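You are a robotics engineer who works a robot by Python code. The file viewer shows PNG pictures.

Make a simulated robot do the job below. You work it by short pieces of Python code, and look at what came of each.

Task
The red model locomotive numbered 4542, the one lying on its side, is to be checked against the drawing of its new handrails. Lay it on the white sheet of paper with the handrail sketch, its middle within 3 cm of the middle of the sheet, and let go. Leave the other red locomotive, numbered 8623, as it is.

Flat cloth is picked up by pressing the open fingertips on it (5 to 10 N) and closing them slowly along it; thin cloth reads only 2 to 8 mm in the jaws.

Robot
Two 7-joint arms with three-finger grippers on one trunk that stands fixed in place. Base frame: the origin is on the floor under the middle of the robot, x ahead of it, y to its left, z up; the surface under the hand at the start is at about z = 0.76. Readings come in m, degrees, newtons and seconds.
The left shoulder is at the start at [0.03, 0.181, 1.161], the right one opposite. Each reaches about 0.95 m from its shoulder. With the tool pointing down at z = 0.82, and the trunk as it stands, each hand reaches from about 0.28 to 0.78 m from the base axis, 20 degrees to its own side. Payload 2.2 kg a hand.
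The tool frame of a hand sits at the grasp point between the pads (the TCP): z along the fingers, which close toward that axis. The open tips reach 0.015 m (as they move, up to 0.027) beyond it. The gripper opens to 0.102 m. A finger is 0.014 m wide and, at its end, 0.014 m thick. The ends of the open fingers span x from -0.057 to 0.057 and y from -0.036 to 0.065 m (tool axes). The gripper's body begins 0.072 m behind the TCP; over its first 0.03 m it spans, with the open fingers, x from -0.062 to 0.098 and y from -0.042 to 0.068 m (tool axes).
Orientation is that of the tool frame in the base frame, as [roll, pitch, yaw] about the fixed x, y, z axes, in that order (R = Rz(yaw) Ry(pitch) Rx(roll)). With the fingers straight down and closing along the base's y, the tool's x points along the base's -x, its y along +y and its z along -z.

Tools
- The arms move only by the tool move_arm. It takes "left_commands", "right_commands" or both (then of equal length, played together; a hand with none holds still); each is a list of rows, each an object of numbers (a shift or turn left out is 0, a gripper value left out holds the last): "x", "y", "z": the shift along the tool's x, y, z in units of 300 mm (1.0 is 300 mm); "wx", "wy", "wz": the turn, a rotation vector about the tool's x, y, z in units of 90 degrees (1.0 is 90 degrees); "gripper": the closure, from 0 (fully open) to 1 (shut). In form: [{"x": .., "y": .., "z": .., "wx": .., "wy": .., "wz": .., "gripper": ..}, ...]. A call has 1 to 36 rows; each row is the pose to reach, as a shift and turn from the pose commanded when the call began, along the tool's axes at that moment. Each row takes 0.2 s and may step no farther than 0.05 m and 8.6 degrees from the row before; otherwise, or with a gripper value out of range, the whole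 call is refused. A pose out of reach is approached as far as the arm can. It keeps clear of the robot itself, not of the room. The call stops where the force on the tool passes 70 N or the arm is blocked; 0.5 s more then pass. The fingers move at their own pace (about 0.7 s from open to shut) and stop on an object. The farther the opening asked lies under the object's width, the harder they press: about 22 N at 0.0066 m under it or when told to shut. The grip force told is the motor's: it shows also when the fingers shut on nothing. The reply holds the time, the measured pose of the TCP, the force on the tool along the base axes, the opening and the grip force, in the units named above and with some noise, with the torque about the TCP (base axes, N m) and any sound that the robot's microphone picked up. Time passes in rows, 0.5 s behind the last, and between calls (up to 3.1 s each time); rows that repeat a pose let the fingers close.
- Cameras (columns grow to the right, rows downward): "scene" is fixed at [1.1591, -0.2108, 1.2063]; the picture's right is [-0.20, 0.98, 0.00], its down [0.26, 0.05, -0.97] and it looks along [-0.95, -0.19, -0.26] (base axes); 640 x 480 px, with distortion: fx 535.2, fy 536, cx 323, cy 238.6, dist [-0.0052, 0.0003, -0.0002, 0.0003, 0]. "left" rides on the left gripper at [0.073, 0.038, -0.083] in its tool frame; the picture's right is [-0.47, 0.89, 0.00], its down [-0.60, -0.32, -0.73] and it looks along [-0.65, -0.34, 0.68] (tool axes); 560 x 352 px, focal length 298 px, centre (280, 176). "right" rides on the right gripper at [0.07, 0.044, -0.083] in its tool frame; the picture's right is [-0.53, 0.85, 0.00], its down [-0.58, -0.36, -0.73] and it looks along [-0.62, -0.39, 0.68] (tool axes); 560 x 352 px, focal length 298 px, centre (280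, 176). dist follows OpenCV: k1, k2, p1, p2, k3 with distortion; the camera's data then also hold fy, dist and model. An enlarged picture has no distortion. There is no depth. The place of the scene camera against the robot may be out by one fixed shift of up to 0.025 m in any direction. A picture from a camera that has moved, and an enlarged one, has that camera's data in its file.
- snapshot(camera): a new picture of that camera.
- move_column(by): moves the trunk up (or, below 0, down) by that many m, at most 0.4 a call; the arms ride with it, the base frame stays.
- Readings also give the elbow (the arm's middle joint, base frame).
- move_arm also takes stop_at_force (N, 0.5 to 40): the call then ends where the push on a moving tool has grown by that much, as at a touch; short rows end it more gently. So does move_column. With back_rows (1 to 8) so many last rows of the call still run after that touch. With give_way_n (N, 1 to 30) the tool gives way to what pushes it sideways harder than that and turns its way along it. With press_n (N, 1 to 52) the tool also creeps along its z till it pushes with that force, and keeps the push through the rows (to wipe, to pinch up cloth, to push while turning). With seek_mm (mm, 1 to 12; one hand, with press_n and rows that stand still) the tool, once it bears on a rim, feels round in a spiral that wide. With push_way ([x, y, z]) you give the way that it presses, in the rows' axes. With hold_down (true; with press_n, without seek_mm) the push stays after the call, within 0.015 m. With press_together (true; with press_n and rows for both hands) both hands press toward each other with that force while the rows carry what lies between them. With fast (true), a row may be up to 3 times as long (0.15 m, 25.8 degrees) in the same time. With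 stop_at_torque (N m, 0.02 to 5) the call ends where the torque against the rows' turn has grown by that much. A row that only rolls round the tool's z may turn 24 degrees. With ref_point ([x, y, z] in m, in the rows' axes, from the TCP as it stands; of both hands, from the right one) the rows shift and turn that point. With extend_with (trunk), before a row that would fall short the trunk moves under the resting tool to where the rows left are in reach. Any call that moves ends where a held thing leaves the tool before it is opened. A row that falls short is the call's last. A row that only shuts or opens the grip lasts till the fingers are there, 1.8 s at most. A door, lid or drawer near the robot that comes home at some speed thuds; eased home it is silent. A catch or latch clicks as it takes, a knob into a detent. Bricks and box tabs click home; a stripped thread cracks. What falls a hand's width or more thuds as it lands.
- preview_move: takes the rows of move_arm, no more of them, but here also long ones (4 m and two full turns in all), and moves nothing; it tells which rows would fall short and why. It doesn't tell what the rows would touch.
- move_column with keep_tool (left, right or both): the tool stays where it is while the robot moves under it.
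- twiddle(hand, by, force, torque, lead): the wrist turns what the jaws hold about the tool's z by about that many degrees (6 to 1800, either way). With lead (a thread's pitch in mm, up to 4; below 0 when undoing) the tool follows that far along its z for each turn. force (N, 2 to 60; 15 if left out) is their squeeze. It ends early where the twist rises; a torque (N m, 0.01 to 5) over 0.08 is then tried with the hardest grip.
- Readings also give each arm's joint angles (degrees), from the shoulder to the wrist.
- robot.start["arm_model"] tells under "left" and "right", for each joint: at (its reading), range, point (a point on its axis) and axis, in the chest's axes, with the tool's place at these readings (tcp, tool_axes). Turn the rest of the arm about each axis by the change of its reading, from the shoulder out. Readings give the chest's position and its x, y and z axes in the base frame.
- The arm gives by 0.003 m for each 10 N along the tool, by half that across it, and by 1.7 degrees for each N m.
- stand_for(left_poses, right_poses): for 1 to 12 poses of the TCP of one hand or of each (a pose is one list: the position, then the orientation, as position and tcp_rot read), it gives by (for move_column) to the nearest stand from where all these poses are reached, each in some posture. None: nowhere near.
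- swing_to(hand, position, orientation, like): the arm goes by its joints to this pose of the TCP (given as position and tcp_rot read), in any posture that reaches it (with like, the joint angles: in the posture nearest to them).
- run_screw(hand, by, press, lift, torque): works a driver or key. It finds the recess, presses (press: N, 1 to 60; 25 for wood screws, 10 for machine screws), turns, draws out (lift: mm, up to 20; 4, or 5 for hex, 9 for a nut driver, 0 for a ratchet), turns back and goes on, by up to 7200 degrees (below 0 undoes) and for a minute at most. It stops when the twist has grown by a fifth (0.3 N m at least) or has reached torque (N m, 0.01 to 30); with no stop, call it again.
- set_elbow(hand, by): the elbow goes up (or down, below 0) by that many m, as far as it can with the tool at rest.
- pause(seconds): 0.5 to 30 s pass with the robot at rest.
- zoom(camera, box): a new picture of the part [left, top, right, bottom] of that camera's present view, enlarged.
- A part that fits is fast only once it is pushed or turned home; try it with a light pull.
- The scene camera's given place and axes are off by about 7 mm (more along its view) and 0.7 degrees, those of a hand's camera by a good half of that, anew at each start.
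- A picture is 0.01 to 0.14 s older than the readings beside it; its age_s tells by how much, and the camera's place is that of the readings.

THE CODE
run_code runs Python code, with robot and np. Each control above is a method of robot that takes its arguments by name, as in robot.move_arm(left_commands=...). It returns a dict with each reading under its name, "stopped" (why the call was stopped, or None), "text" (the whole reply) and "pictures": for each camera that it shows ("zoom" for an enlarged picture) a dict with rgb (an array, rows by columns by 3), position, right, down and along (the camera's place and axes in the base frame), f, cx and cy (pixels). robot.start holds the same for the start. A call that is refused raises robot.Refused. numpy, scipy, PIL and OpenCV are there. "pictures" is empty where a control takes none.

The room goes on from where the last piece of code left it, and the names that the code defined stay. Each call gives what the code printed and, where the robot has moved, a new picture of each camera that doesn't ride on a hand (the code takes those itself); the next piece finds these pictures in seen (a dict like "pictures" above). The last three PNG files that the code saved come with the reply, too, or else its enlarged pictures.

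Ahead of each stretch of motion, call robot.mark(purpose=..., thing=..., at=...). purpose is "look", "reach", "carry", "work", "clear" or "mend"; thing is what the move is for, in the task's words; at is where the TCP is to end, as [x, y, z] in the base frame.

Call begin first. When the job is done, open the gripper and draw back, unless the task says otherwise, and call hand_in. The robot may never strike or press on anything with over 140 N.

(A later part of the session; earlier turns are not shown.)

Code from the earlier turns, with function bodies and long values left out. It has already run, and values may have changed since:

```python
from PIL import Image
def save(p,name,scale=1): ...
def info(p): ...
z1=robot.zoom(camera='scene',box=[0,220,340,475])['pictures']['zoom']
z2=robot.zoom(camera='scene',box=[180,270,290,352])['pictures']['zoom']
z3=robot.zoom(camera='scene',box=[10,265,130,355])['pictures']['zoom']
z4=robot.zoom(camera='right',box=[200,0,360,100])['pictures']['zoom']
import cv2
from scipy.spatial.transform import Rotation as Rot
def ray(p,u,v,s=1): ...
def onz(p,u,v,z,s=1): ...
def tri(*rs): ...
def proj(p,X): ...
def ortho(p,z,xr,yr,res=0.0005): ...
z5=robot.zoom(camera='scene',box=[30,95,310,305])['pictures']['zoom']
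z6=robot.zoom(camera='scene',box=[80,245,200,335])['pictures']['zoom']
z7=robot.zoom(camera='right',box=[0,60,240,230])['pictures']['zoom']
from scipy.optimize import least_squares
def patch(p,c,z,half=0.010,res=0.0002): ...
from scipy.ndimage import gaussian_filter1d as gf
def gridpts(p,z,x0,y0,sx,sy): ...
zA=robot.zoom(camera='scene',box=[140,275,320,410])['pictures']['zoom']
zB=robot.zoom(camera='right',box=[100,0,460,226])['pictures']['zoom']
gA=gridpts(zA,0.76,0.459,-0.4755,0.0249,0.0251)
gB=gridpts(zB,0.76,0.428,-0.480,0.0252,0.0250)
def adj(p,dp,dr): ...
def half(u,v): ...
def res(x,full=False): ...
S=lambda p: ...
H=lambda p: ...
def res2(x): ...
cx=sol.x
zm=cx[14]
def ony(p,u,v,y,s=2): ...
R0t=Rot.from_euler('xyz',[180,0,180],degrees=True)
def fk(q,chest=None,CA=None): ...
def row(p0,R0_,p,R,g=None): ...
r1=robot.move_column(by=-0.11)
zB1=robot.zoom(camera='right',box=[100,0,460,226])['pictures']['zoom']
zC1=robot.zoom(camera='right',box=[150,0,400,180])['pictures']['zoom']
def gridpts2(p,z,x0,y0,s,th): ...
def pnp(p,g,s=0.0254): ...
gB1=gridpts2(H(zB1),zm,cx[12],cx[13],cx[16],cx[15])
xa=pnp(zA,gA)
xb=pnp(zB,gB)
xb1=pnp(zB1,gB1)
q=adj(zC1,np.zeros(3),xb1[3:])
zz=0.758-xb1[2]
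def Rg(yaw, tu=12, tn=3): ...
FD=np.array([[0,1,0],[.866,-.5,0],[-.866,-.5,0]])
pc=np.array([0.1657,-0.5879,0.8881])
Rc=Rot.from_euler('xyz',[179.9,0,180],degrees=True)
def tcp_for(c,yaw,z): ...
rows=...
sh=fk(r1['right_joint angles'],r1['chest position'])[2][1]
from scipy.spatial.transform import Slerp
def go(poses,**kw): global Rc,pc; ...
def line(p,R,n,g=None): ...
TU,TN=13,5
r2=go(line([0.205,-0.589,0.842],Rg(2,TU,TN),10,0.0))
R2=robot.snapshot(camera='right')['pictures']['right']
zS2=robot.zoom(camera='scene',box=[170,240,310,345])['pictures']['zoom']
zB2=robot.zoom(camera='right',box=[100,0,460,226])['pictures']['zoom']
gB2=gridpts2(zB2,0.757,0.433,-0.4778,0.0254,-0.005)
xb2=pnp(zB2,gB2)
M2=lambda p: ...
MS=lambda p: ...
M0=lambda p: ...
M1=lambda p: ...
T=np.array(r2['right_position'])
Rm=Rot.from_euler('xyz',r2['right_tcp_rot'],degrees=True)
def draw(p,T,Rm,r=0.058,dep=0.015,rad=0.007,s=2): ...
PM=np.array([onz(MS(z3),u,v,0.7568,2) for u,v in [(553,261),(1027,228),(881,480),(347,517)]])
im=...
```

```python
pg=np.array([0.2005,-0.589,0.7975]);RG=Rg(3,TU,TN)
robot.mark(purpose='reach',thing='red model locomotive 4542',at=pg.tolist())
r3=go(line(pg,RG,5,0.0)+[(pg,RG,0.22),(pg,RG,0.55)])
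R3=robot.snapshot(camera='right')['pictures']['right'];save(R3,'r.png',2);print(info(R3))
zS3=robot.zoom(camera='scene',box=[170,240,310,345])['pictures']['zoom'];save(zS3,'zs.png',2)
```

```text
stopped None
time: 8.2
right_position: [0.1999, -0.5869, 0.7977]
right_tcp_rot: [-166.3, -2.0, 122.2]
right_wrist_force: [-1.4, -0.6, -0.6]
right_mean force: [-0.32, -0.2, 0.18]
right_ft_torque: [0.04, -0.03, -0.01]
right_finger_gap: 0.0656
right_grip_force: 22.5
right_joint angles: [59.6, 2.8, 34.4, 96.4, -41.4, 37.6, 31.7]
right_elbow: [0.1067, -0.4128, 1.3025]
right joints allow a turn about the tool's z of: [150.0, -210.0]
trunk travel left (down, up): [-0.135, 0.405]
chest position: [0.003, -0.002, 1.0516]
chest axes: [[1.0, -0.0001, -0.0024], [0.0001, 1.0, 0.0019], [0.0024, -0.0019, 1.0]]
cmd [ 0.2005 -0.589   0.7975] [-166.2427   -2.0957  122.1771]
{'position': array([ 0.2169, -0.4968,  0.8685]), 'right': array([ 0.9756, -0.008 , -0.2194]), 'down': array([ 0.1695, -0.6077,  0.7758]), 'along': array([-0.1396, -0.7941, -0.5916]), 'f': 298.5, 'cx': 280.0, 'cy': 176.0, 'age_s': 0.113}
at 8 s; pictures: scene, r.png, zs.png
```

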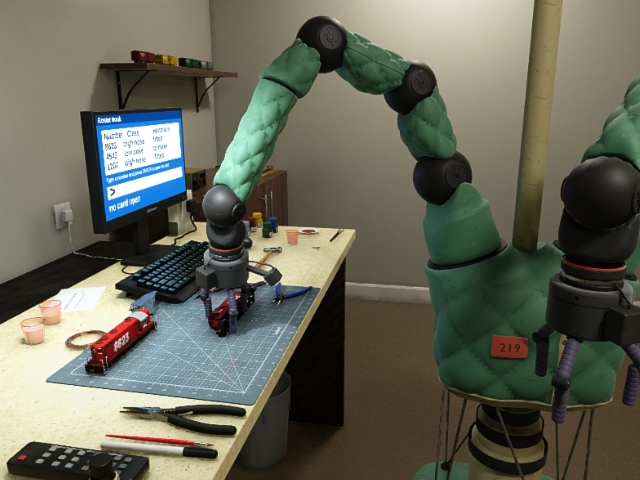

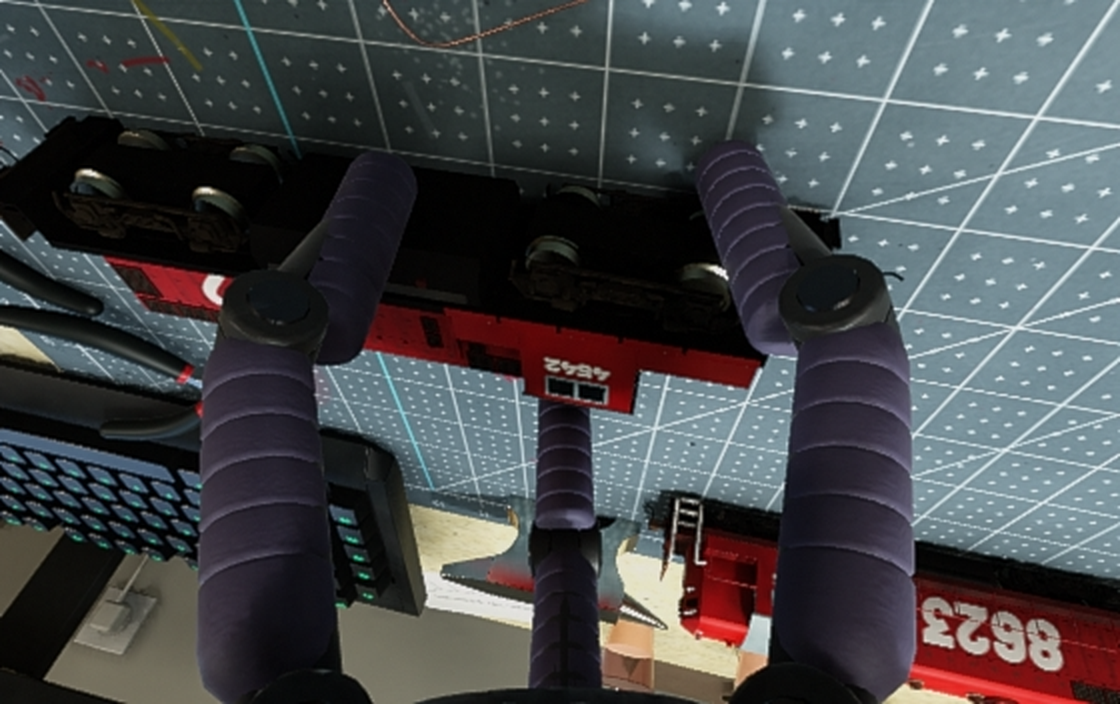

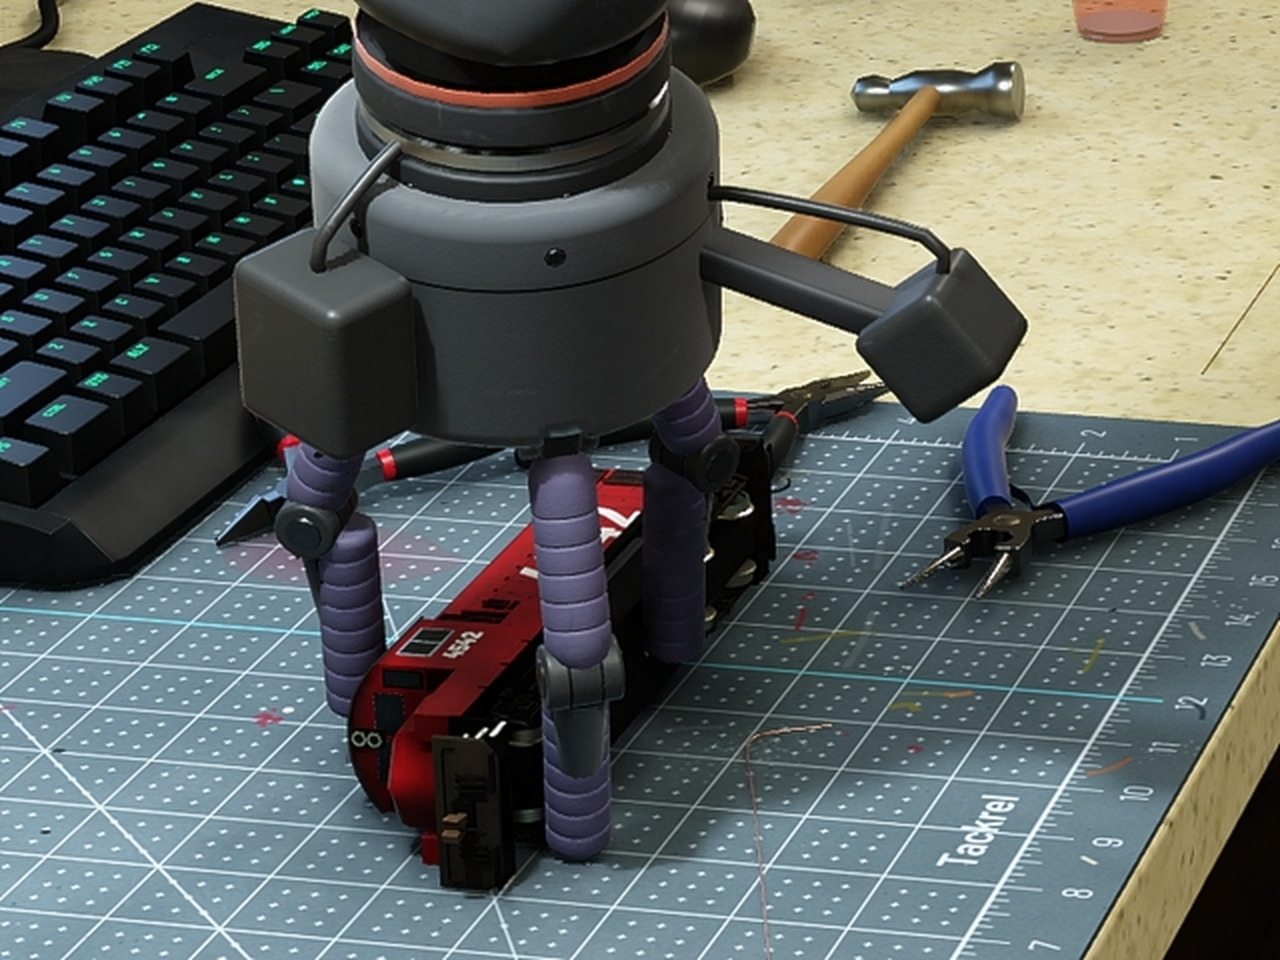

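```python
robot.mark(purpose='carry',thing='red model locomotive 4542',at=[0.14,-0.937,0.796])
poses=[]
for dz,dy,dyaw in[(0.005,0,0),(0.018,0,0),(0.036,-0.003,0.5),(0.054,-0.010,2),(0.068,-0.021,4),(0.075,-0.032,6)]:
    poses.append((pg+[dy*0.15,dy,dz],Rg(3+dyaw,TU,TN)))
r4=go(poses)
R4=robot.snapshot(camera='right')['pictures']['right'];save(R4,'r.png',2);print(info(R4))
zS4=robot.zoom(camera='scene',box=[140,215,280,320])['pictures']['zoom'];save(zS4,'zs.png',2)
```

```text
stopped None
time: 10.0
right_position: [0.1956, -0.6201, 0.8736]
right_tcp_rot: [-166.1, -2.2, 128.2]
right_wrist_force: [-0.1, -0.4, -3.1]
right_ft_torque: [0.03, -0.17, -0.03]
right_finger_gap: 0.0656
right_grip_force: 21.7
right_joint angles: [60.2, -1.1, 27.5, 96.3, -34.8, 44.8, 15.9]
right_elbow: [0.0863, -0.3891, 1.3396]
right joints allow a turn about the tool's z of: [160.0, -190.0]
trunk travel left (down, up): [-0.135, 0.405]
chest position: [0.0031, -0.0023, 1.0516]
chest axes: [[1.0, 0.0, -0.0025], [0.0, 1.0, 0.0022], [0.0025, -0.0022, 1.0]]
cmd [ 0.1957 -0.621   0.8725] [-166.2427   -2.0957  128.1771]
{'position': array([ 0.2027, -0.5294,  0.9453]), 'right': array([ 0.9706,  0.0951, -0.2212]), 'down': array([ 0.2342, -0.5867,  0.7751]), 'along': array([-0.056 , -0.8042, -0.5917]), 'f': 298.5, 'cx': 280.0, 'cy': 176.0, 'age_s': 0.089}
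at 10 s; pictures: scene, r.png, zs.png
```

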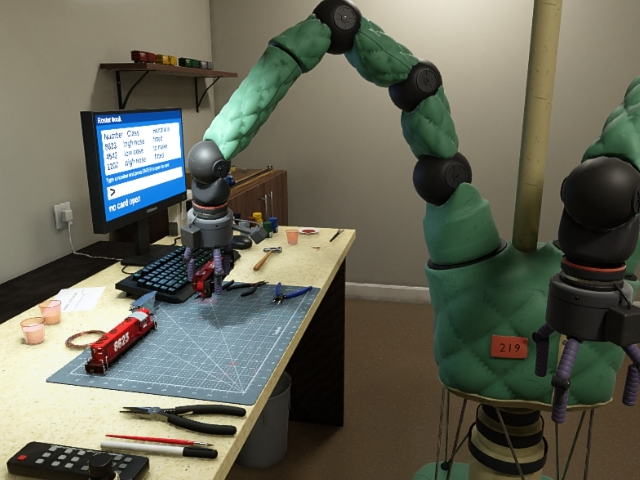

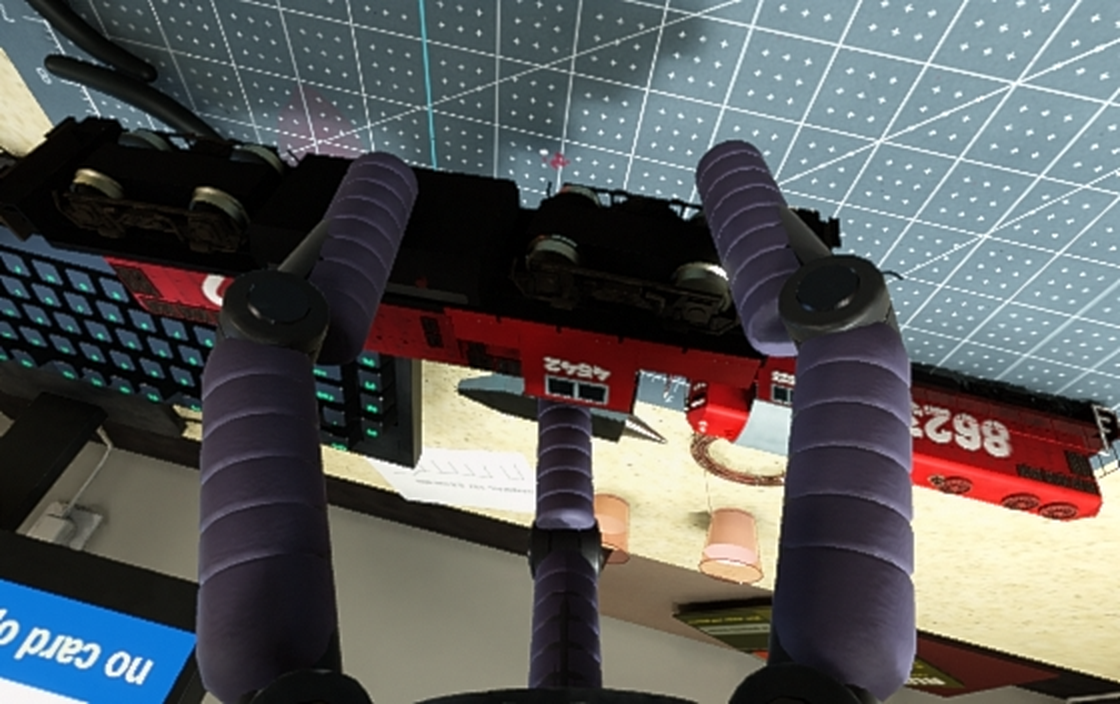

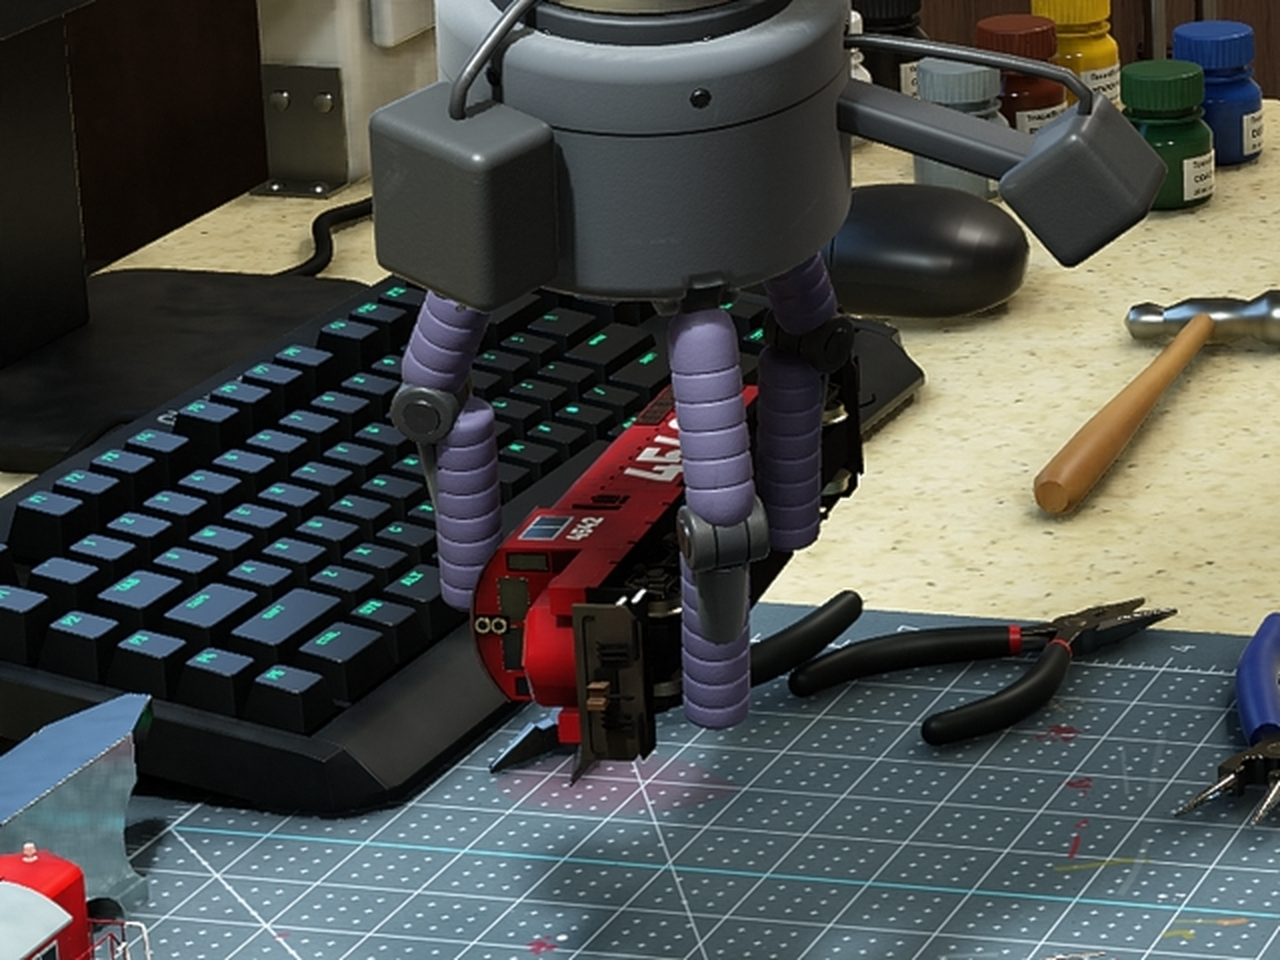

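```python
o,d1=ray(R4,0,580,2);_,d2=ray(R4,190,631,2);n=np.cross(d1,d2)
os_,ds=ray(MS(z5),351,578,2);print('screen corner',os_+ds*((o-os_)@n)/(ds@n))
print('paper far corner',tri(ray(MS(z3),553,261,2),ray(R4,409,499,2)),'kb corner',tri(ray(MS(z6),375,416,2),ray(M0(z7),116,216,2)))
cL=np.array([0.1585,-0.5995,0.7975]);off=pg-cL
cup=onz(MS(z3),428,414,0.796,2);print(cup)
def place(c,dyaw,z): return np.array([*c,z])+Rot.from_euler('z',dyaw,degrees=True).apply(off),Rg(3+dyaw,TU,TN)
outline=np.array([[.097,.012,0],[.092,.026,0],[-.092,.026,0],[-.097,.012,0],[-.081,-.026,0],[.059,-.026,0],[.08,-.008,0]])
for dyaw in(25,35,42,50,58):
    c=[0.123,-0.978];p,R=place(c,dyaw,0.796)
    O=Rot.from_euler('z',dyaw+.5,degrees=True).apply(outline)+[*c,0]
    F=p+R.apply(FD*0.058)
    print(dyaw,p,'wrist',round(np.linalg.norm(p-R.apply([0,0,0.2285])-sh),4),'cup',round(np.linalg.norm(O[:,:2]-cup[:2],axis=1).min()-0.022,3),round(np.linalg.norm(F[:,:2]-cup[:2],axis=1).min()-0.029,3),'ymin',O[:,1].min().round(3),'xmin',O[:,0].min().round(3),F[:,:2].round(3).tolist())
DY=45;cT=[0.123,-0.977]
pP,RP=place(cT,DY,0.796)
# flowing carry: level over anvil and keyboard, sinking only at the end
N=15;poses=[]
for k in range(1,N+1):
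    t=k/N;s=0.25*t+0.75*(3*t*t-2*t**3)
    xy=pc[:2]+(pP[:2]-pc[:2])*s
    z=0.8725+0.004*np.sin(np.pi*s)-0.018*max(0,(t-0.8)/0.2)**2
    poses.append((np.array([*xy,z]),Rg(9+(3+DY-9)*min(1,s*1.1),TU,TN)))
poses+= [(np.array([*pP[:2],0.840]),RP),(np.array([*pP[:2],0.832]),RP)]
print(np.array([p[0] for p in poses]))
print(robot.preview_move(right_commands=[row(pc,Rc,*p) for p in poses+[(pP-[0,0,0.004],RP)]])['text'])
```

```text
screen corner [-0.0097 -0.9774  0.9087]
paper far corner (array([ 0.0677, -1.0656,  0.7545]), [0.00034442573518598586, 0.0003444257351857452]) kb corner (array([ 0.111 , -0.892 ,  0.7954]), [0.0001642645121210763, 0.00016426451212123402])
[ 0.2461 -0.9548  0.796 ]
25 [ 0.1566 -0.9507  0.796 ] wrist 0.7472 cup 0.026 0.049 ymin -1.036 xmin 0.029 [[0.187, -0.903], [0.099, -0.947], [0.184, -1.002]]
35 [ 0.1514 -0.9453  0.796 ] wrist 0.7337 cup 0.034 0.04 ymin -1.046 xmin 0.033 [[0.173, -0.893], [0.094, -0.952], [0.187, -0.991]]
42 [ 0.1472 -0.9421  0.796 ] wrist 0.7254 cup 0.04 0.036 ymin -1.052 xmin 0.038 [[0.162, -0.888], [0.091, -0.956], [0.188, -0.983]]
50 [ 0.142  -0.9391  0.796 ] wrist 0.7176 cup 0.044 0.032 ymin -1.057 xmin 0.044 [[0.149, -0.883], [0.089, -0.96], [0.188, -0.974]]
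58 [ 0.1364 -0.9368  0.796 ] wrist 0.7115 cup 0.049 0.031 ymin -1.061 xmin 0.053 [[0.136, -0.88], [0.086, -0.965], [0.187, -0.965]]
[[ 0.1944 -0.6294  0.8728]
 [ 0.1922 -0.6433  0.8734]
 [ 0.1892 -0.6618  0.8741]
 [ 0.1857 -0.6842  0.8748]
 [ 0.1817 -0.7096  0.8756]
 [ 0.1773 -0.7371  0.8761]
 [ 0.1728 -0.7658  0.8765]
 [ 0.1682 -0.795   0.8765]
 [ 0.1636 -0.8238  0.8761]
 [ 0.1593 -0.8513  0.8756]
 [ 0.1553 -0.8767  0.8748]
 [ 0.1517 -0.8991  0.8741]
 [ 0.1488 -0.9176  0.8714]
 [ 0.1466 -0.9315  0.8648]
 [ 0.1453 -0.9399  0.8545]
 [ 0.1453 -0.9399  0.84  ]
 [ 0.1453 -0.9399  0.832 ]]
every row is in reach
at 10 s; pictures: scene
```

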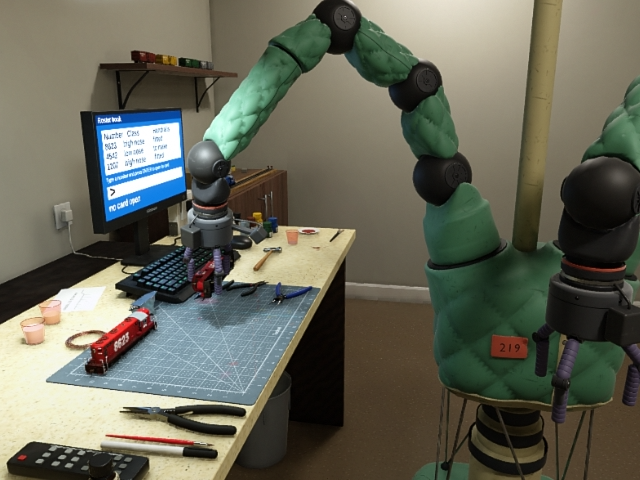

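```python
DY=47
pP,RP=place(cT,DY,0.796)
N=15;poses=[]
for k in range(1,N+1):
    t=k/N;s=0.25*t+0.75*(3*t*t-2*t**3)
    xy=pc[:2]+(pP[:2]-pc[:2])*s
    z=0.8725+0.004*np.sin(np.pi*s)-0.018*max(0,(t-0.8)/0.2)**2
    poses.append((np.array([*xy,z]),Rg(9+(3+DY-9)*min(1,s*1.1),TU,TN)))
poses+= [(np.array([*pP[:2],0.838]),RP),(np.array([*pP[:2],0.826]),RP),(np.array([*pP[:2],0.820]),RP)]
robot.mark(purpose='carry',thing='red model locomotive 4542',at=pP.tolist())
r5=go(poses)
R5=robot.snapshot(camera='right')['pictures']['right'];save(R5,'r.png',2);print(info(R5))
zS5=robot.zoom(camera='scene',box=[15,230,155,335])['pictures']['zoom'];save(zS5,'zs.png',2)
```

```text
stopped None
time: 14.8
right_position: [0.1427, -0.9388, 0.8217]
right_tcp_rot: [-166.3, -2.2, 169.1]
right_wrist_force: [-0.1, -0.5, -2.9]
right_ft_torque: [0.12, -0.09, 0.04]
right_finger_gap: 0.0656
right_grip_force: 21.6
right_joint angles: [79.0, 56.0, -0.9, 32.2, -12.0, 61.2, -64.7]
right_elbow: [0.0922, -0.5473, 1.1113]
right joints allow a turn about the tool's z of: [230.0, -100.0]
trunk travel left (down, up): [-0.135, 0.405]
chest position: [0.0018, -0.0027, 1.0511]
chest axes: [[1.0, 0.0, -0.0024], [0.0, 1.0, 0.0034], [0.0024, -0.0034, 1.0]]
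cmd [ 0.144  -0.9391  0.82  ] [-166.2427   -2.0957  169.1771]
{'position': array([ 0.0885, -0.8641,  0.892 ]), 'right': array([ 0.6704,  0.7082, -0.2216]), 'down': array([ 0.5626, -0.2903,  0.774 ]), 'along': array([ 0.4838, -0.6436, -0.593 ]), 'f': 298.5, 'cx': 280.0, 'cy': 176.0, 'age_s': 0.112}
at 15 s; pictures: scene, r.png, zs.png
```

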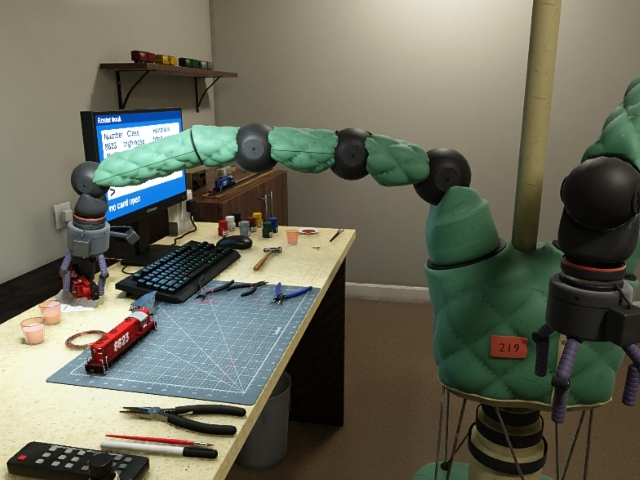

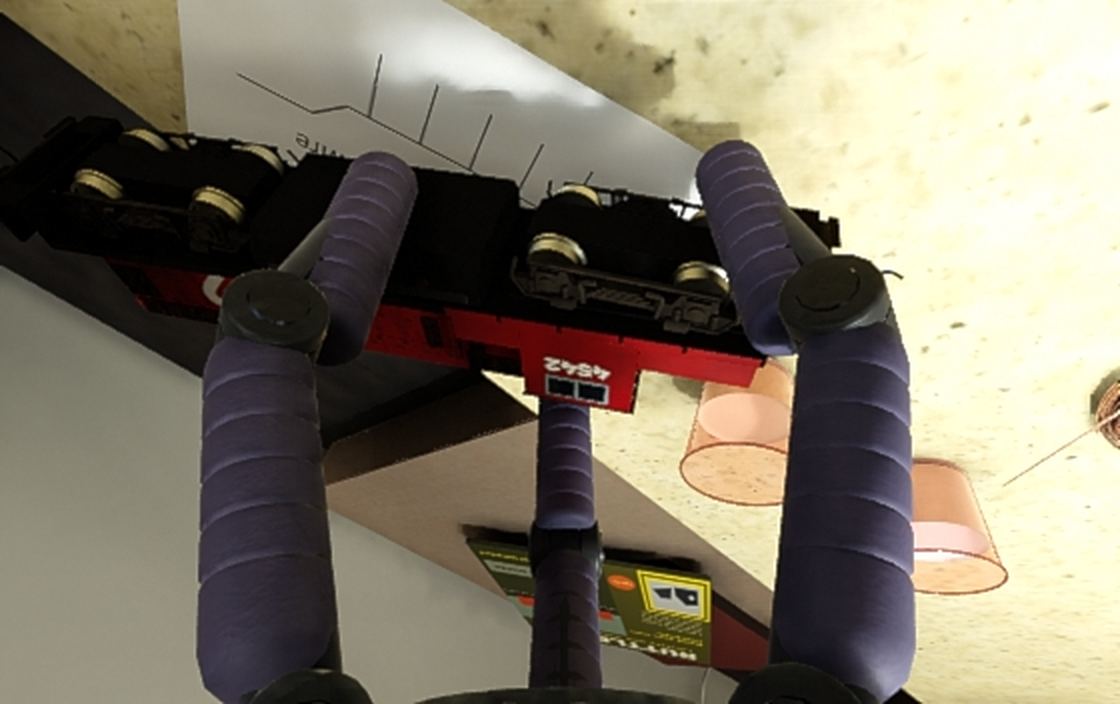

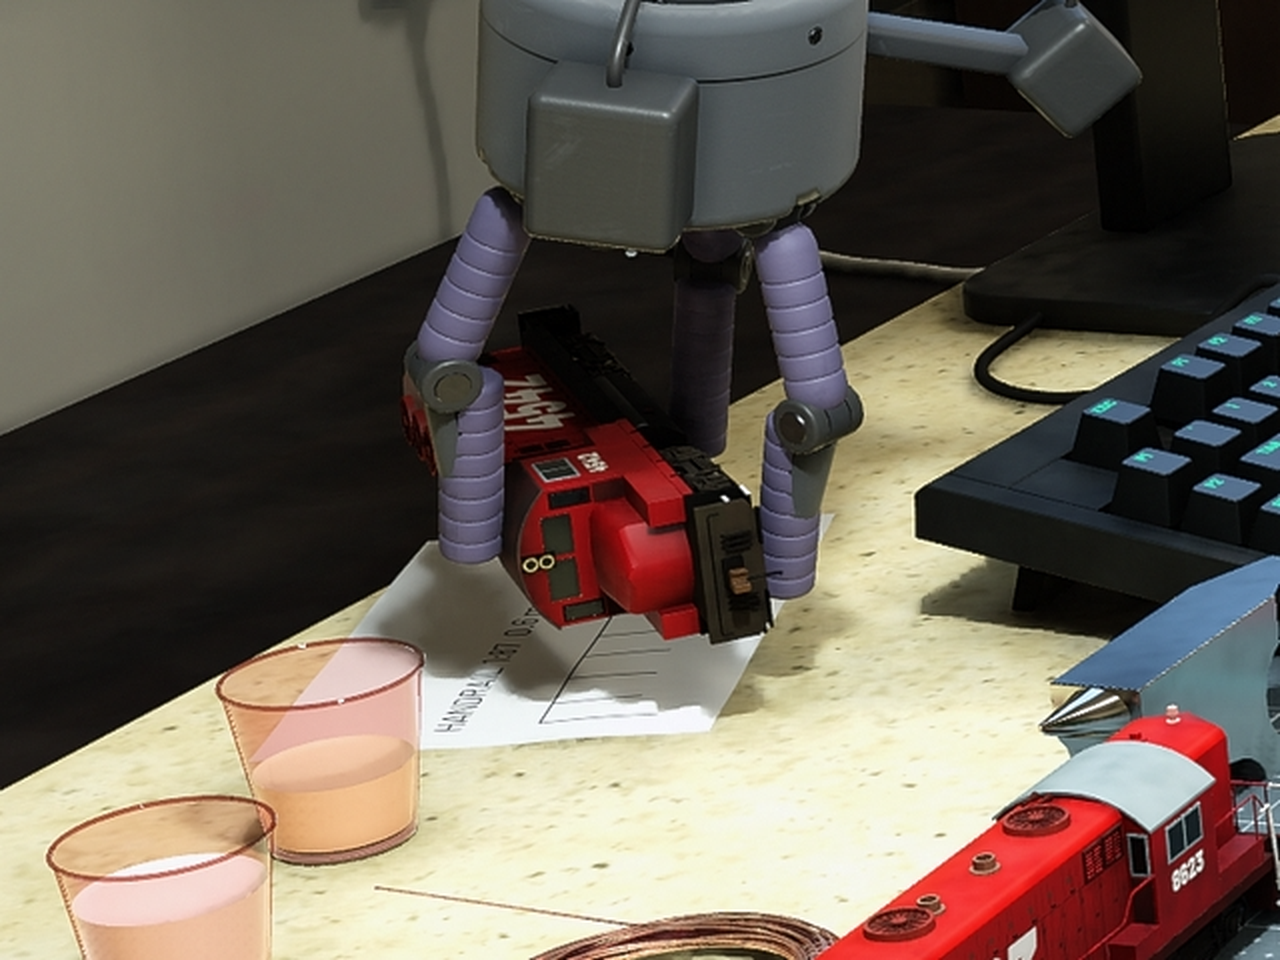

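```python
sk=[((883,313),(381,55)),((868,338),(437,85)),((851,362),(491,115)),((835,386),(543,145)),((785,267),(237,73))]
for a,b in sk: print(onz(MS(z3),*a,0.7568,2),onz(R5,*b,0.756,2),tri(ray(MS(z3),*a,2),ray(R5,*b,2)))
w,e=tri(ray(MS(zS5),556,469,2),ray(R5,576,390,2));print('window',w,e)
print('centre from window',w+Rot.from_euler('z',DY-2,degrees=True).apply([0.1585-0.2033,-0.6005+0.6125,0]))
f=onz(MS(zS5),692,505,w[2],2);b=onz(MS(zS5),519,314,w[2],2);print(f,b,(f+b)/2,np.linalg.norm(f-b))
```

```text
[ 0.089  -0.9678  0.7568] [ 0.0888 -0.9702  0.756 ] (array([ 0.0886, -0.9687,  0.7569]), [0.000658325049960909, 0.0006583250499608867])
[ 0.1033 -0.9619  0.7568] [ 0.1027 -0.9645  0.756 ] (array([ 0.1023, -0.9632,  0.7567]), [0.000670727038913669, 0.0006707270389137494])
[ 0.1168 -0.9569  0.7568] [ 0.1168 -0.959   0.756 ] (array([ 0.1164, -0.9577,  0.7569]), [0.0005660598081898636, 0.0005660598081896577])
[ 0.13   -0.9517  0.7568] [ 0.1312 -0.9537  0.756 ] (array([ 0.1305, -0.952 ,  0.7573]), [0.0006705792743470337, 0.0006705792743466777])
[ 0.0673 -1.0068  0.7568] [ 0.0652 -1.0092  0.756 ] (array([ 0.0652, -1.0086,  0.7561]), [0.00033799712848678966, 0.000337997128486789])
window [ 0.1626 -0.9528  0.8157] [0.00032077960486605415, 0.00032077960486610586]
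centre from window [ 0.1224 -0.976   0.8157]
[ 0.1794 -0.9051  0.8157] [ 0.0565 -1.0384  0.8157] [ 0.118  -0.9717  0.8157] 0.18126970290548408
at 15 s; pictures: none, as the robot has not moved
```

```python
xy=pP[:2]+[0.001,-0.0015]
robot.mark(purpose='carry',thing='red model locomotive 4542',at=[*xy.tolist(),0.795])
r6=go([(np.array([*(pP[:2]+(xy-pP[:2])*min(1,(i+1)/3)),z]),RP) for i,z in enumerate((0.815,0.810,0.805,0.801,0.7985,0.7968,0.7955,0.7945,0.7937))],stop_at_force=3.5)
R6=robot.snapshot(camera='right')['pictures']['right'];save(R6,'r.png',2)
zS6=robot.zoom(camera='scene',box=[15,230,155,335])['pictures']['zoom'];save(zS6,'zs.png',2)
```

```text
stopped None
time: 16.9
right_position: [0.1455, -0.9401, 0.7959]
right_tcp_rot: [-166.3, -2.3, 169.1]
right_wrist_force: [0.1, -0.3, -3.8]
right_ft_torque: [0.11, -0.06, 0.04]
right_finger_gap: 0.0656
right_grip_force: 21.7
right_joint angles: [78.9, 59.5, -1.4, 29.7, -12.1, 60.7, -64.5]
right_elbow: [0.0924, -0.5498, 1.0899]
right joints allow a turn about the tool's z of: [240.0, -100.0]
trunk travel left (down, up): [-0.135, 0.405]
chest position: [0.0018, -0.0028, 1.0511]
chest axes: [[1.0, 0.0, -0.0024], [0.0, 1.0, 0.0034], [0.0024, -0.0034, 1.0]]
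cmd [ 0.145  -0.9406  0.7937] [-166.2427   -2.0957  169.1771]
at 17 s; pictures: scene, r.png, zs.png
```

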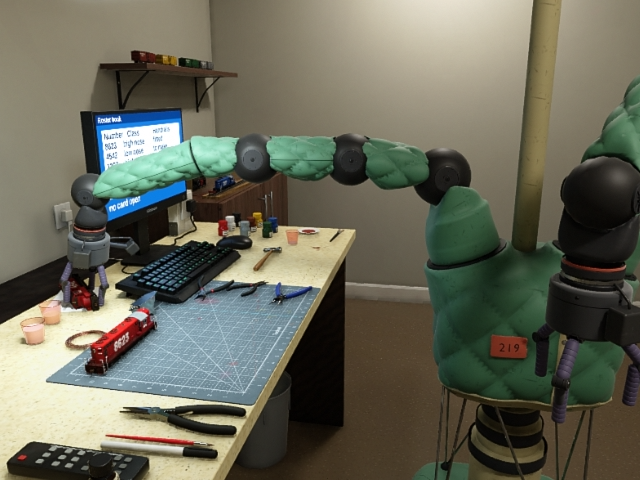

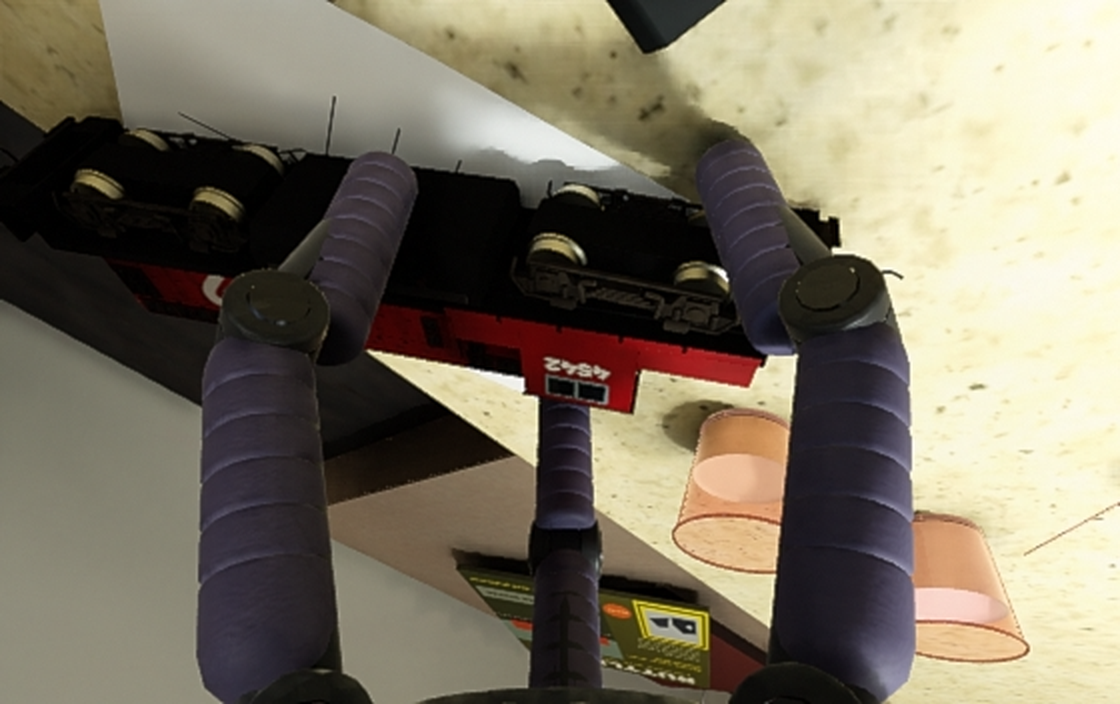

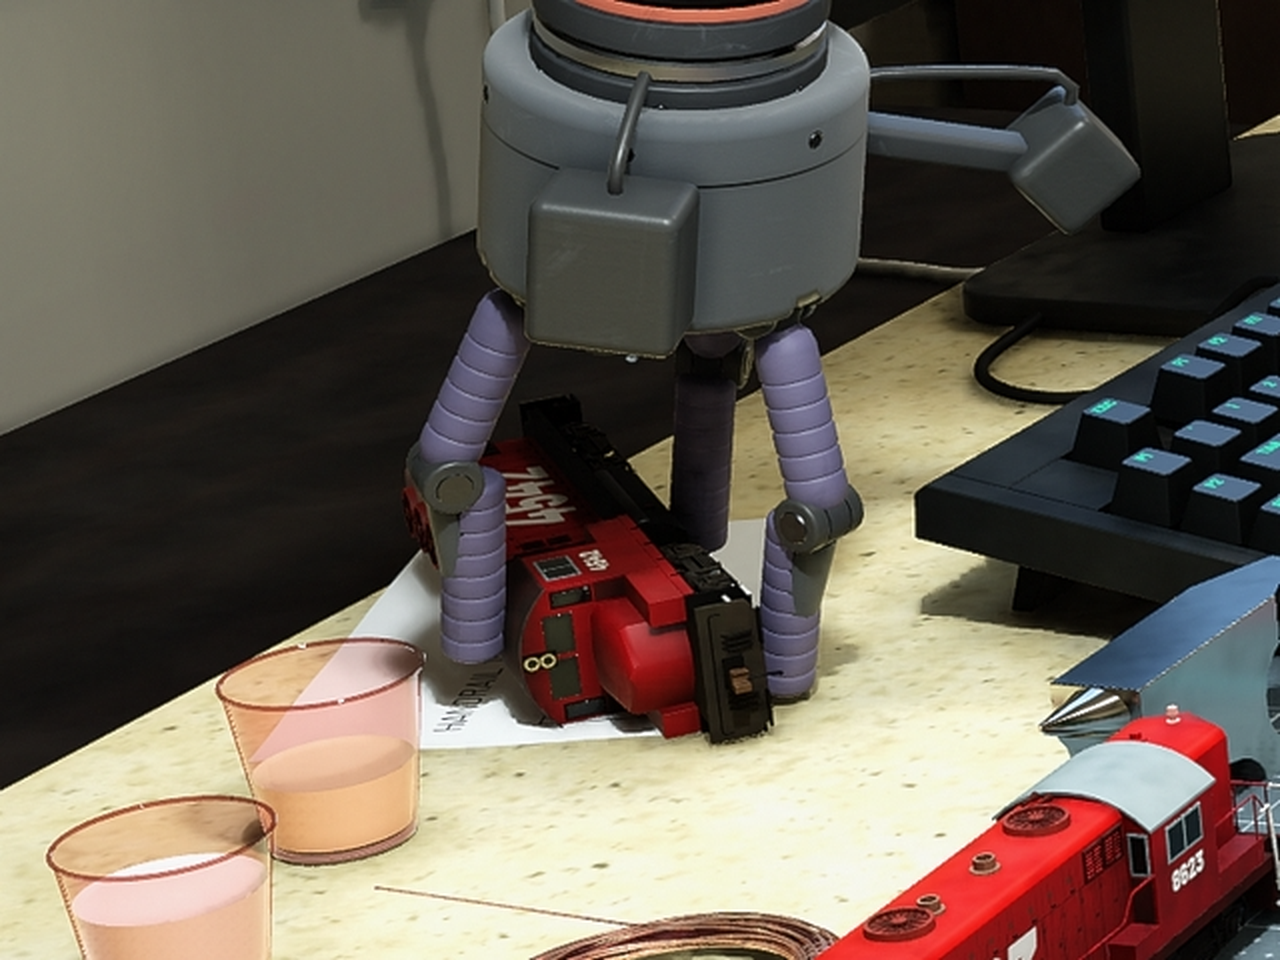

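```python
robot.mark(purpose='carry',thing='red model locomotive 4542',at=[*xy.tolist(),0.793])
r7=go([(np.array([*xy,z]),RP) for z in(0.7929,0.7922,0.7916,0.7911)],stop_at_force=2.5)
```

```text
stopped stopped in row 3 (right hand): the force on the tool changed by as much as was asked; the commanded pose now lies on the row's line, as far along as the tool got
time: 18.0
right_position: [0.1458, -0.9399, 0.7957]
right_tcp_rot: [-166.3, -2.3, 169.0]
right_wrist_force: [-1.2, 0.1, -1.7]
right_ft_torque: [0.06, -0.08, -0.04]
right_finger_gap: 0.0656
right_grip_force: 22.0
right_joint angles: [78.9, 59.5, -1.3, 29.8, -12.2, 60.6, -64.4]
right_elbow: [0.0946, -0.5521, 1.092]
right joints allow a turn about the tool's z of: [240.0, -100.0]
trunk travel left (down, up): [-0.137, 0.403]
chest position: [0.0018, -0.0026, 1.0511]
chest axes: [[1.0, 0.0, -0.0023], [0.0001, 1.0, 0.0032], [0.0023, -0.0032, 1.0]]
stopped in row 3 (right hand): the force on the tool changed by as much as was asked; the commanded pose now lies on the row's line, as far along as the tool got
cmd [ 0.145  -0.9406  0.7911] [-166.2427   -2.0957  169.1771]
at 18 s; pictures: scene
```

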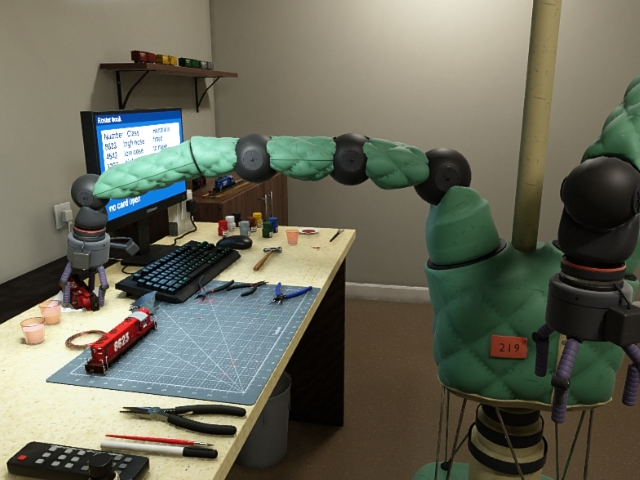

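```python
pc=np.array([*xy,0.7935])
robot.mark(purpose='clear',thing='red model locomotive 4542',at=[0.145,-0.85,0.925])
poses=[(pc.copy(),RP,0.28),(pc.copy(),RP,0.0)]
for dy,dz in[(0.0005,0.008),(0.002,0.026),(0.006,0.050),(0.018,0.078),(0.040,0.103),(0.065,0.121),(0.083,0.129),(0.090,0.131)]:
    poses.append((pc+[0,dy,dz],RP,0.0))
r8=go(poses)
R8=robot.snapshot(camera='right')['pictures']['right'];save(R8,'r.png',2)
zS8=robot.zoom(camera='scene',box=[10,265,130,355])['pictures']['zoom'];save(zS8,'zs.png',2)
zW8=robot.zoom(camera='scene',box=[0,220,340,475])['pictures']['zoom']
Image.fromarray(np.hstack([z1['rgb'],zW8['rgb']])).save('cmp.png')
```

```text
stopped None
time: 21.4
right_position: [0.1446, -0.8473, 0.9285]
right_tcp_rot: [-166.3, -2.3, 169.0]
right_wrist_force: [-0.6, -0.2, -0.1]
right_ft_torque: [-0.04, 0.03, 0.02]
right_finger_gap: 0.0994
right_grip_force: 0.1
right_joint angles: [76.4, 23.5, 9.8, 63.5, -15.1, 52.6, -59.0]
right_elbow: [0.0759, -0.4797, 1.2706]
right joints allow a turn about the tool's z of: [230.0, -110.0]
trunk travel left (down, up): [-0.137, 0.403]
chest position: [0.0014, -0.0034, 1.0523]
chest axes: [[1.0, 0.0, -0.0023], [0.0, 1.0, 0.0026], [0.0023, -0.0026, 1.0]]
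cmd [ 0.145  -0.8506  0.9245] [-166.2427   -2.0957  169.1771]
at 21 s; pictures: scene, r.png, zs.png, cmp.png
```

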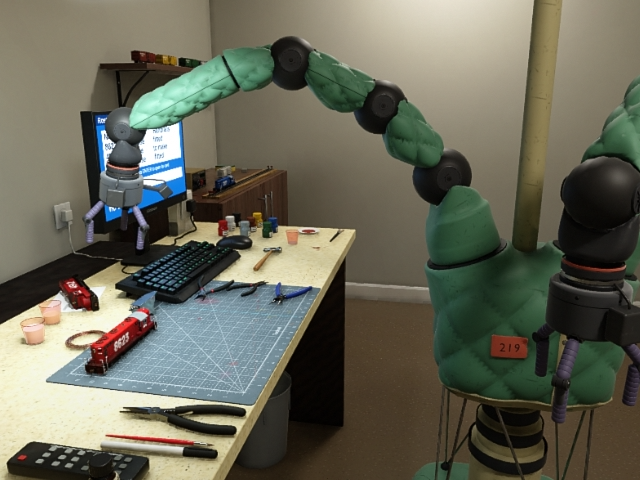

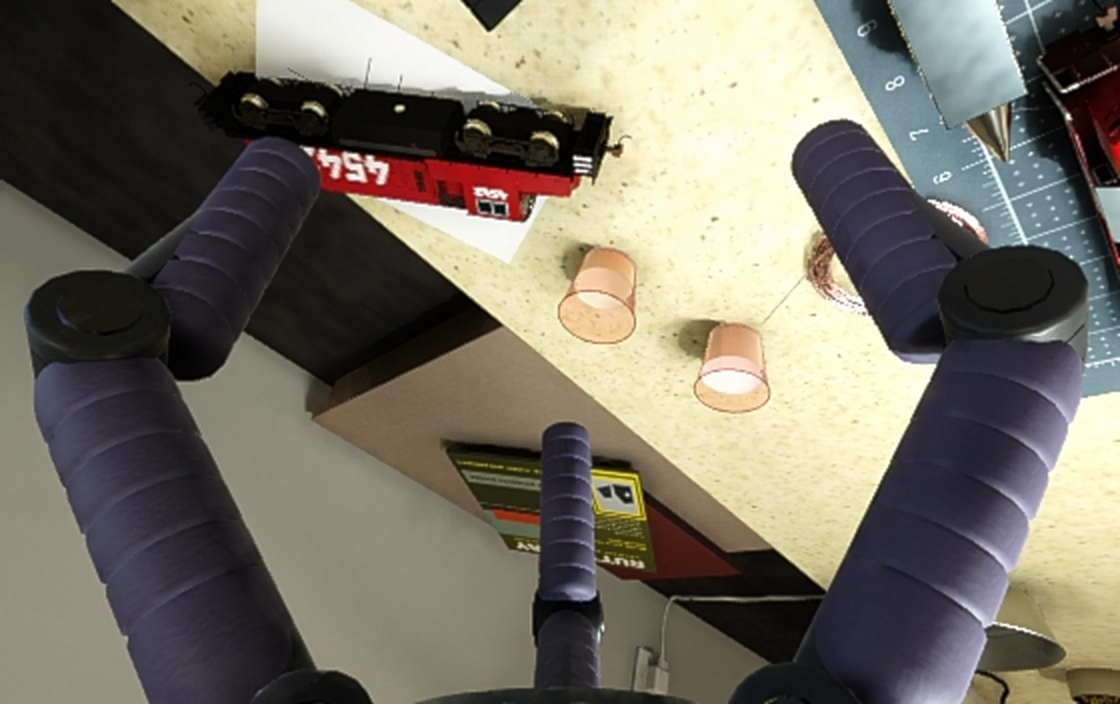

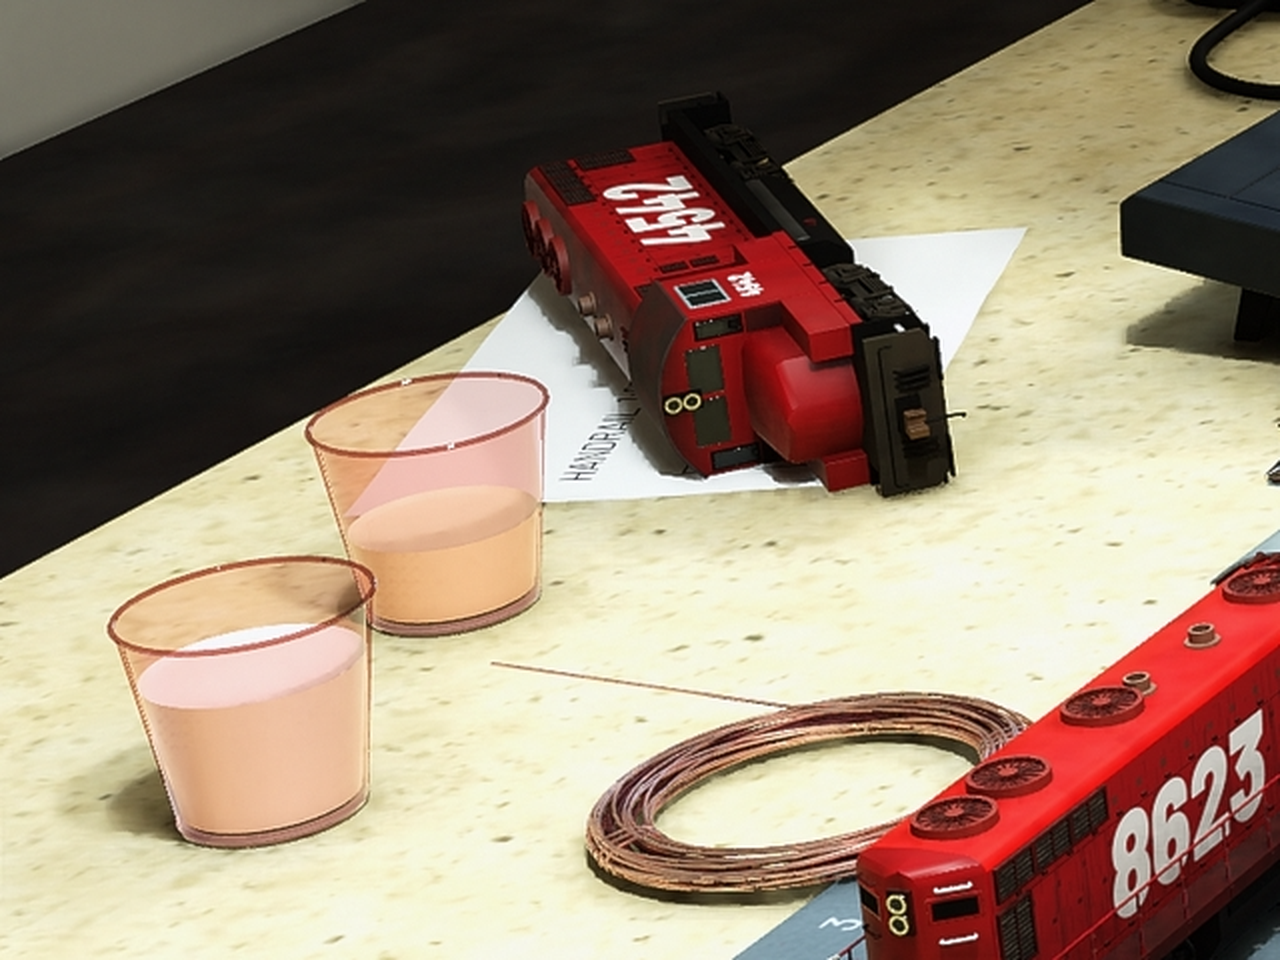

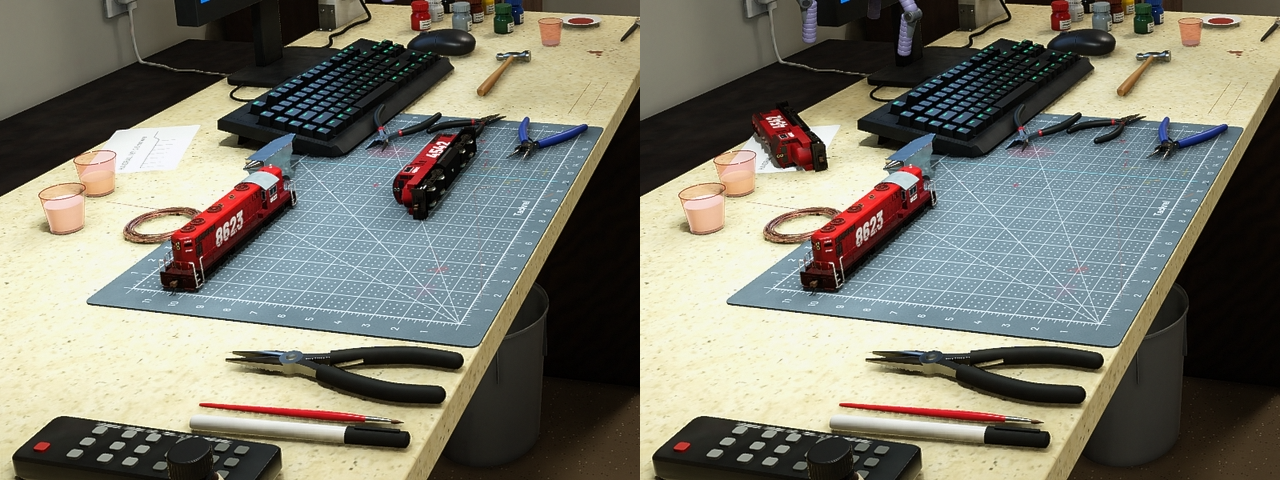

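```python
w,e=tri(ray(MS(zS8),702,293,2),ray(R8,492,208,2));print(w,e)
f=onz(MS(zS8),862,338,w[2],2);b=onz(MS(zS8),657,103,w[2],2);u=(f-b)/np.linalg.norm(f-b);n=np.array([-u[1],u[0],0])
for c in (w-0.0448*u+0.012*n,(f+b)/2-0.007*n): print(c,np.linalg.norm((c-PM.mean(0))[:2]))
print(onz(MS(zS8),1027,228,0.7568,2),onz(R8,510,263,0.756,2))
```

```text
[ 0.1662 -0.9534  0.7913] [0.00021417193556533157, 0.00021417193556546067]
[ 0.1271 -0.9784  0.7913] 0.008363047563861636
[ 0.1269 -0.9771  0.7913] 0.00952352953391959
[ 0.0336 -0.9681  0.7568] [ 0.2121 -1.0058  0.756 ]
at 21 s; pictures: none, as the robot has not moved
```

Request:
hand_in()

```text
Handed in.
```

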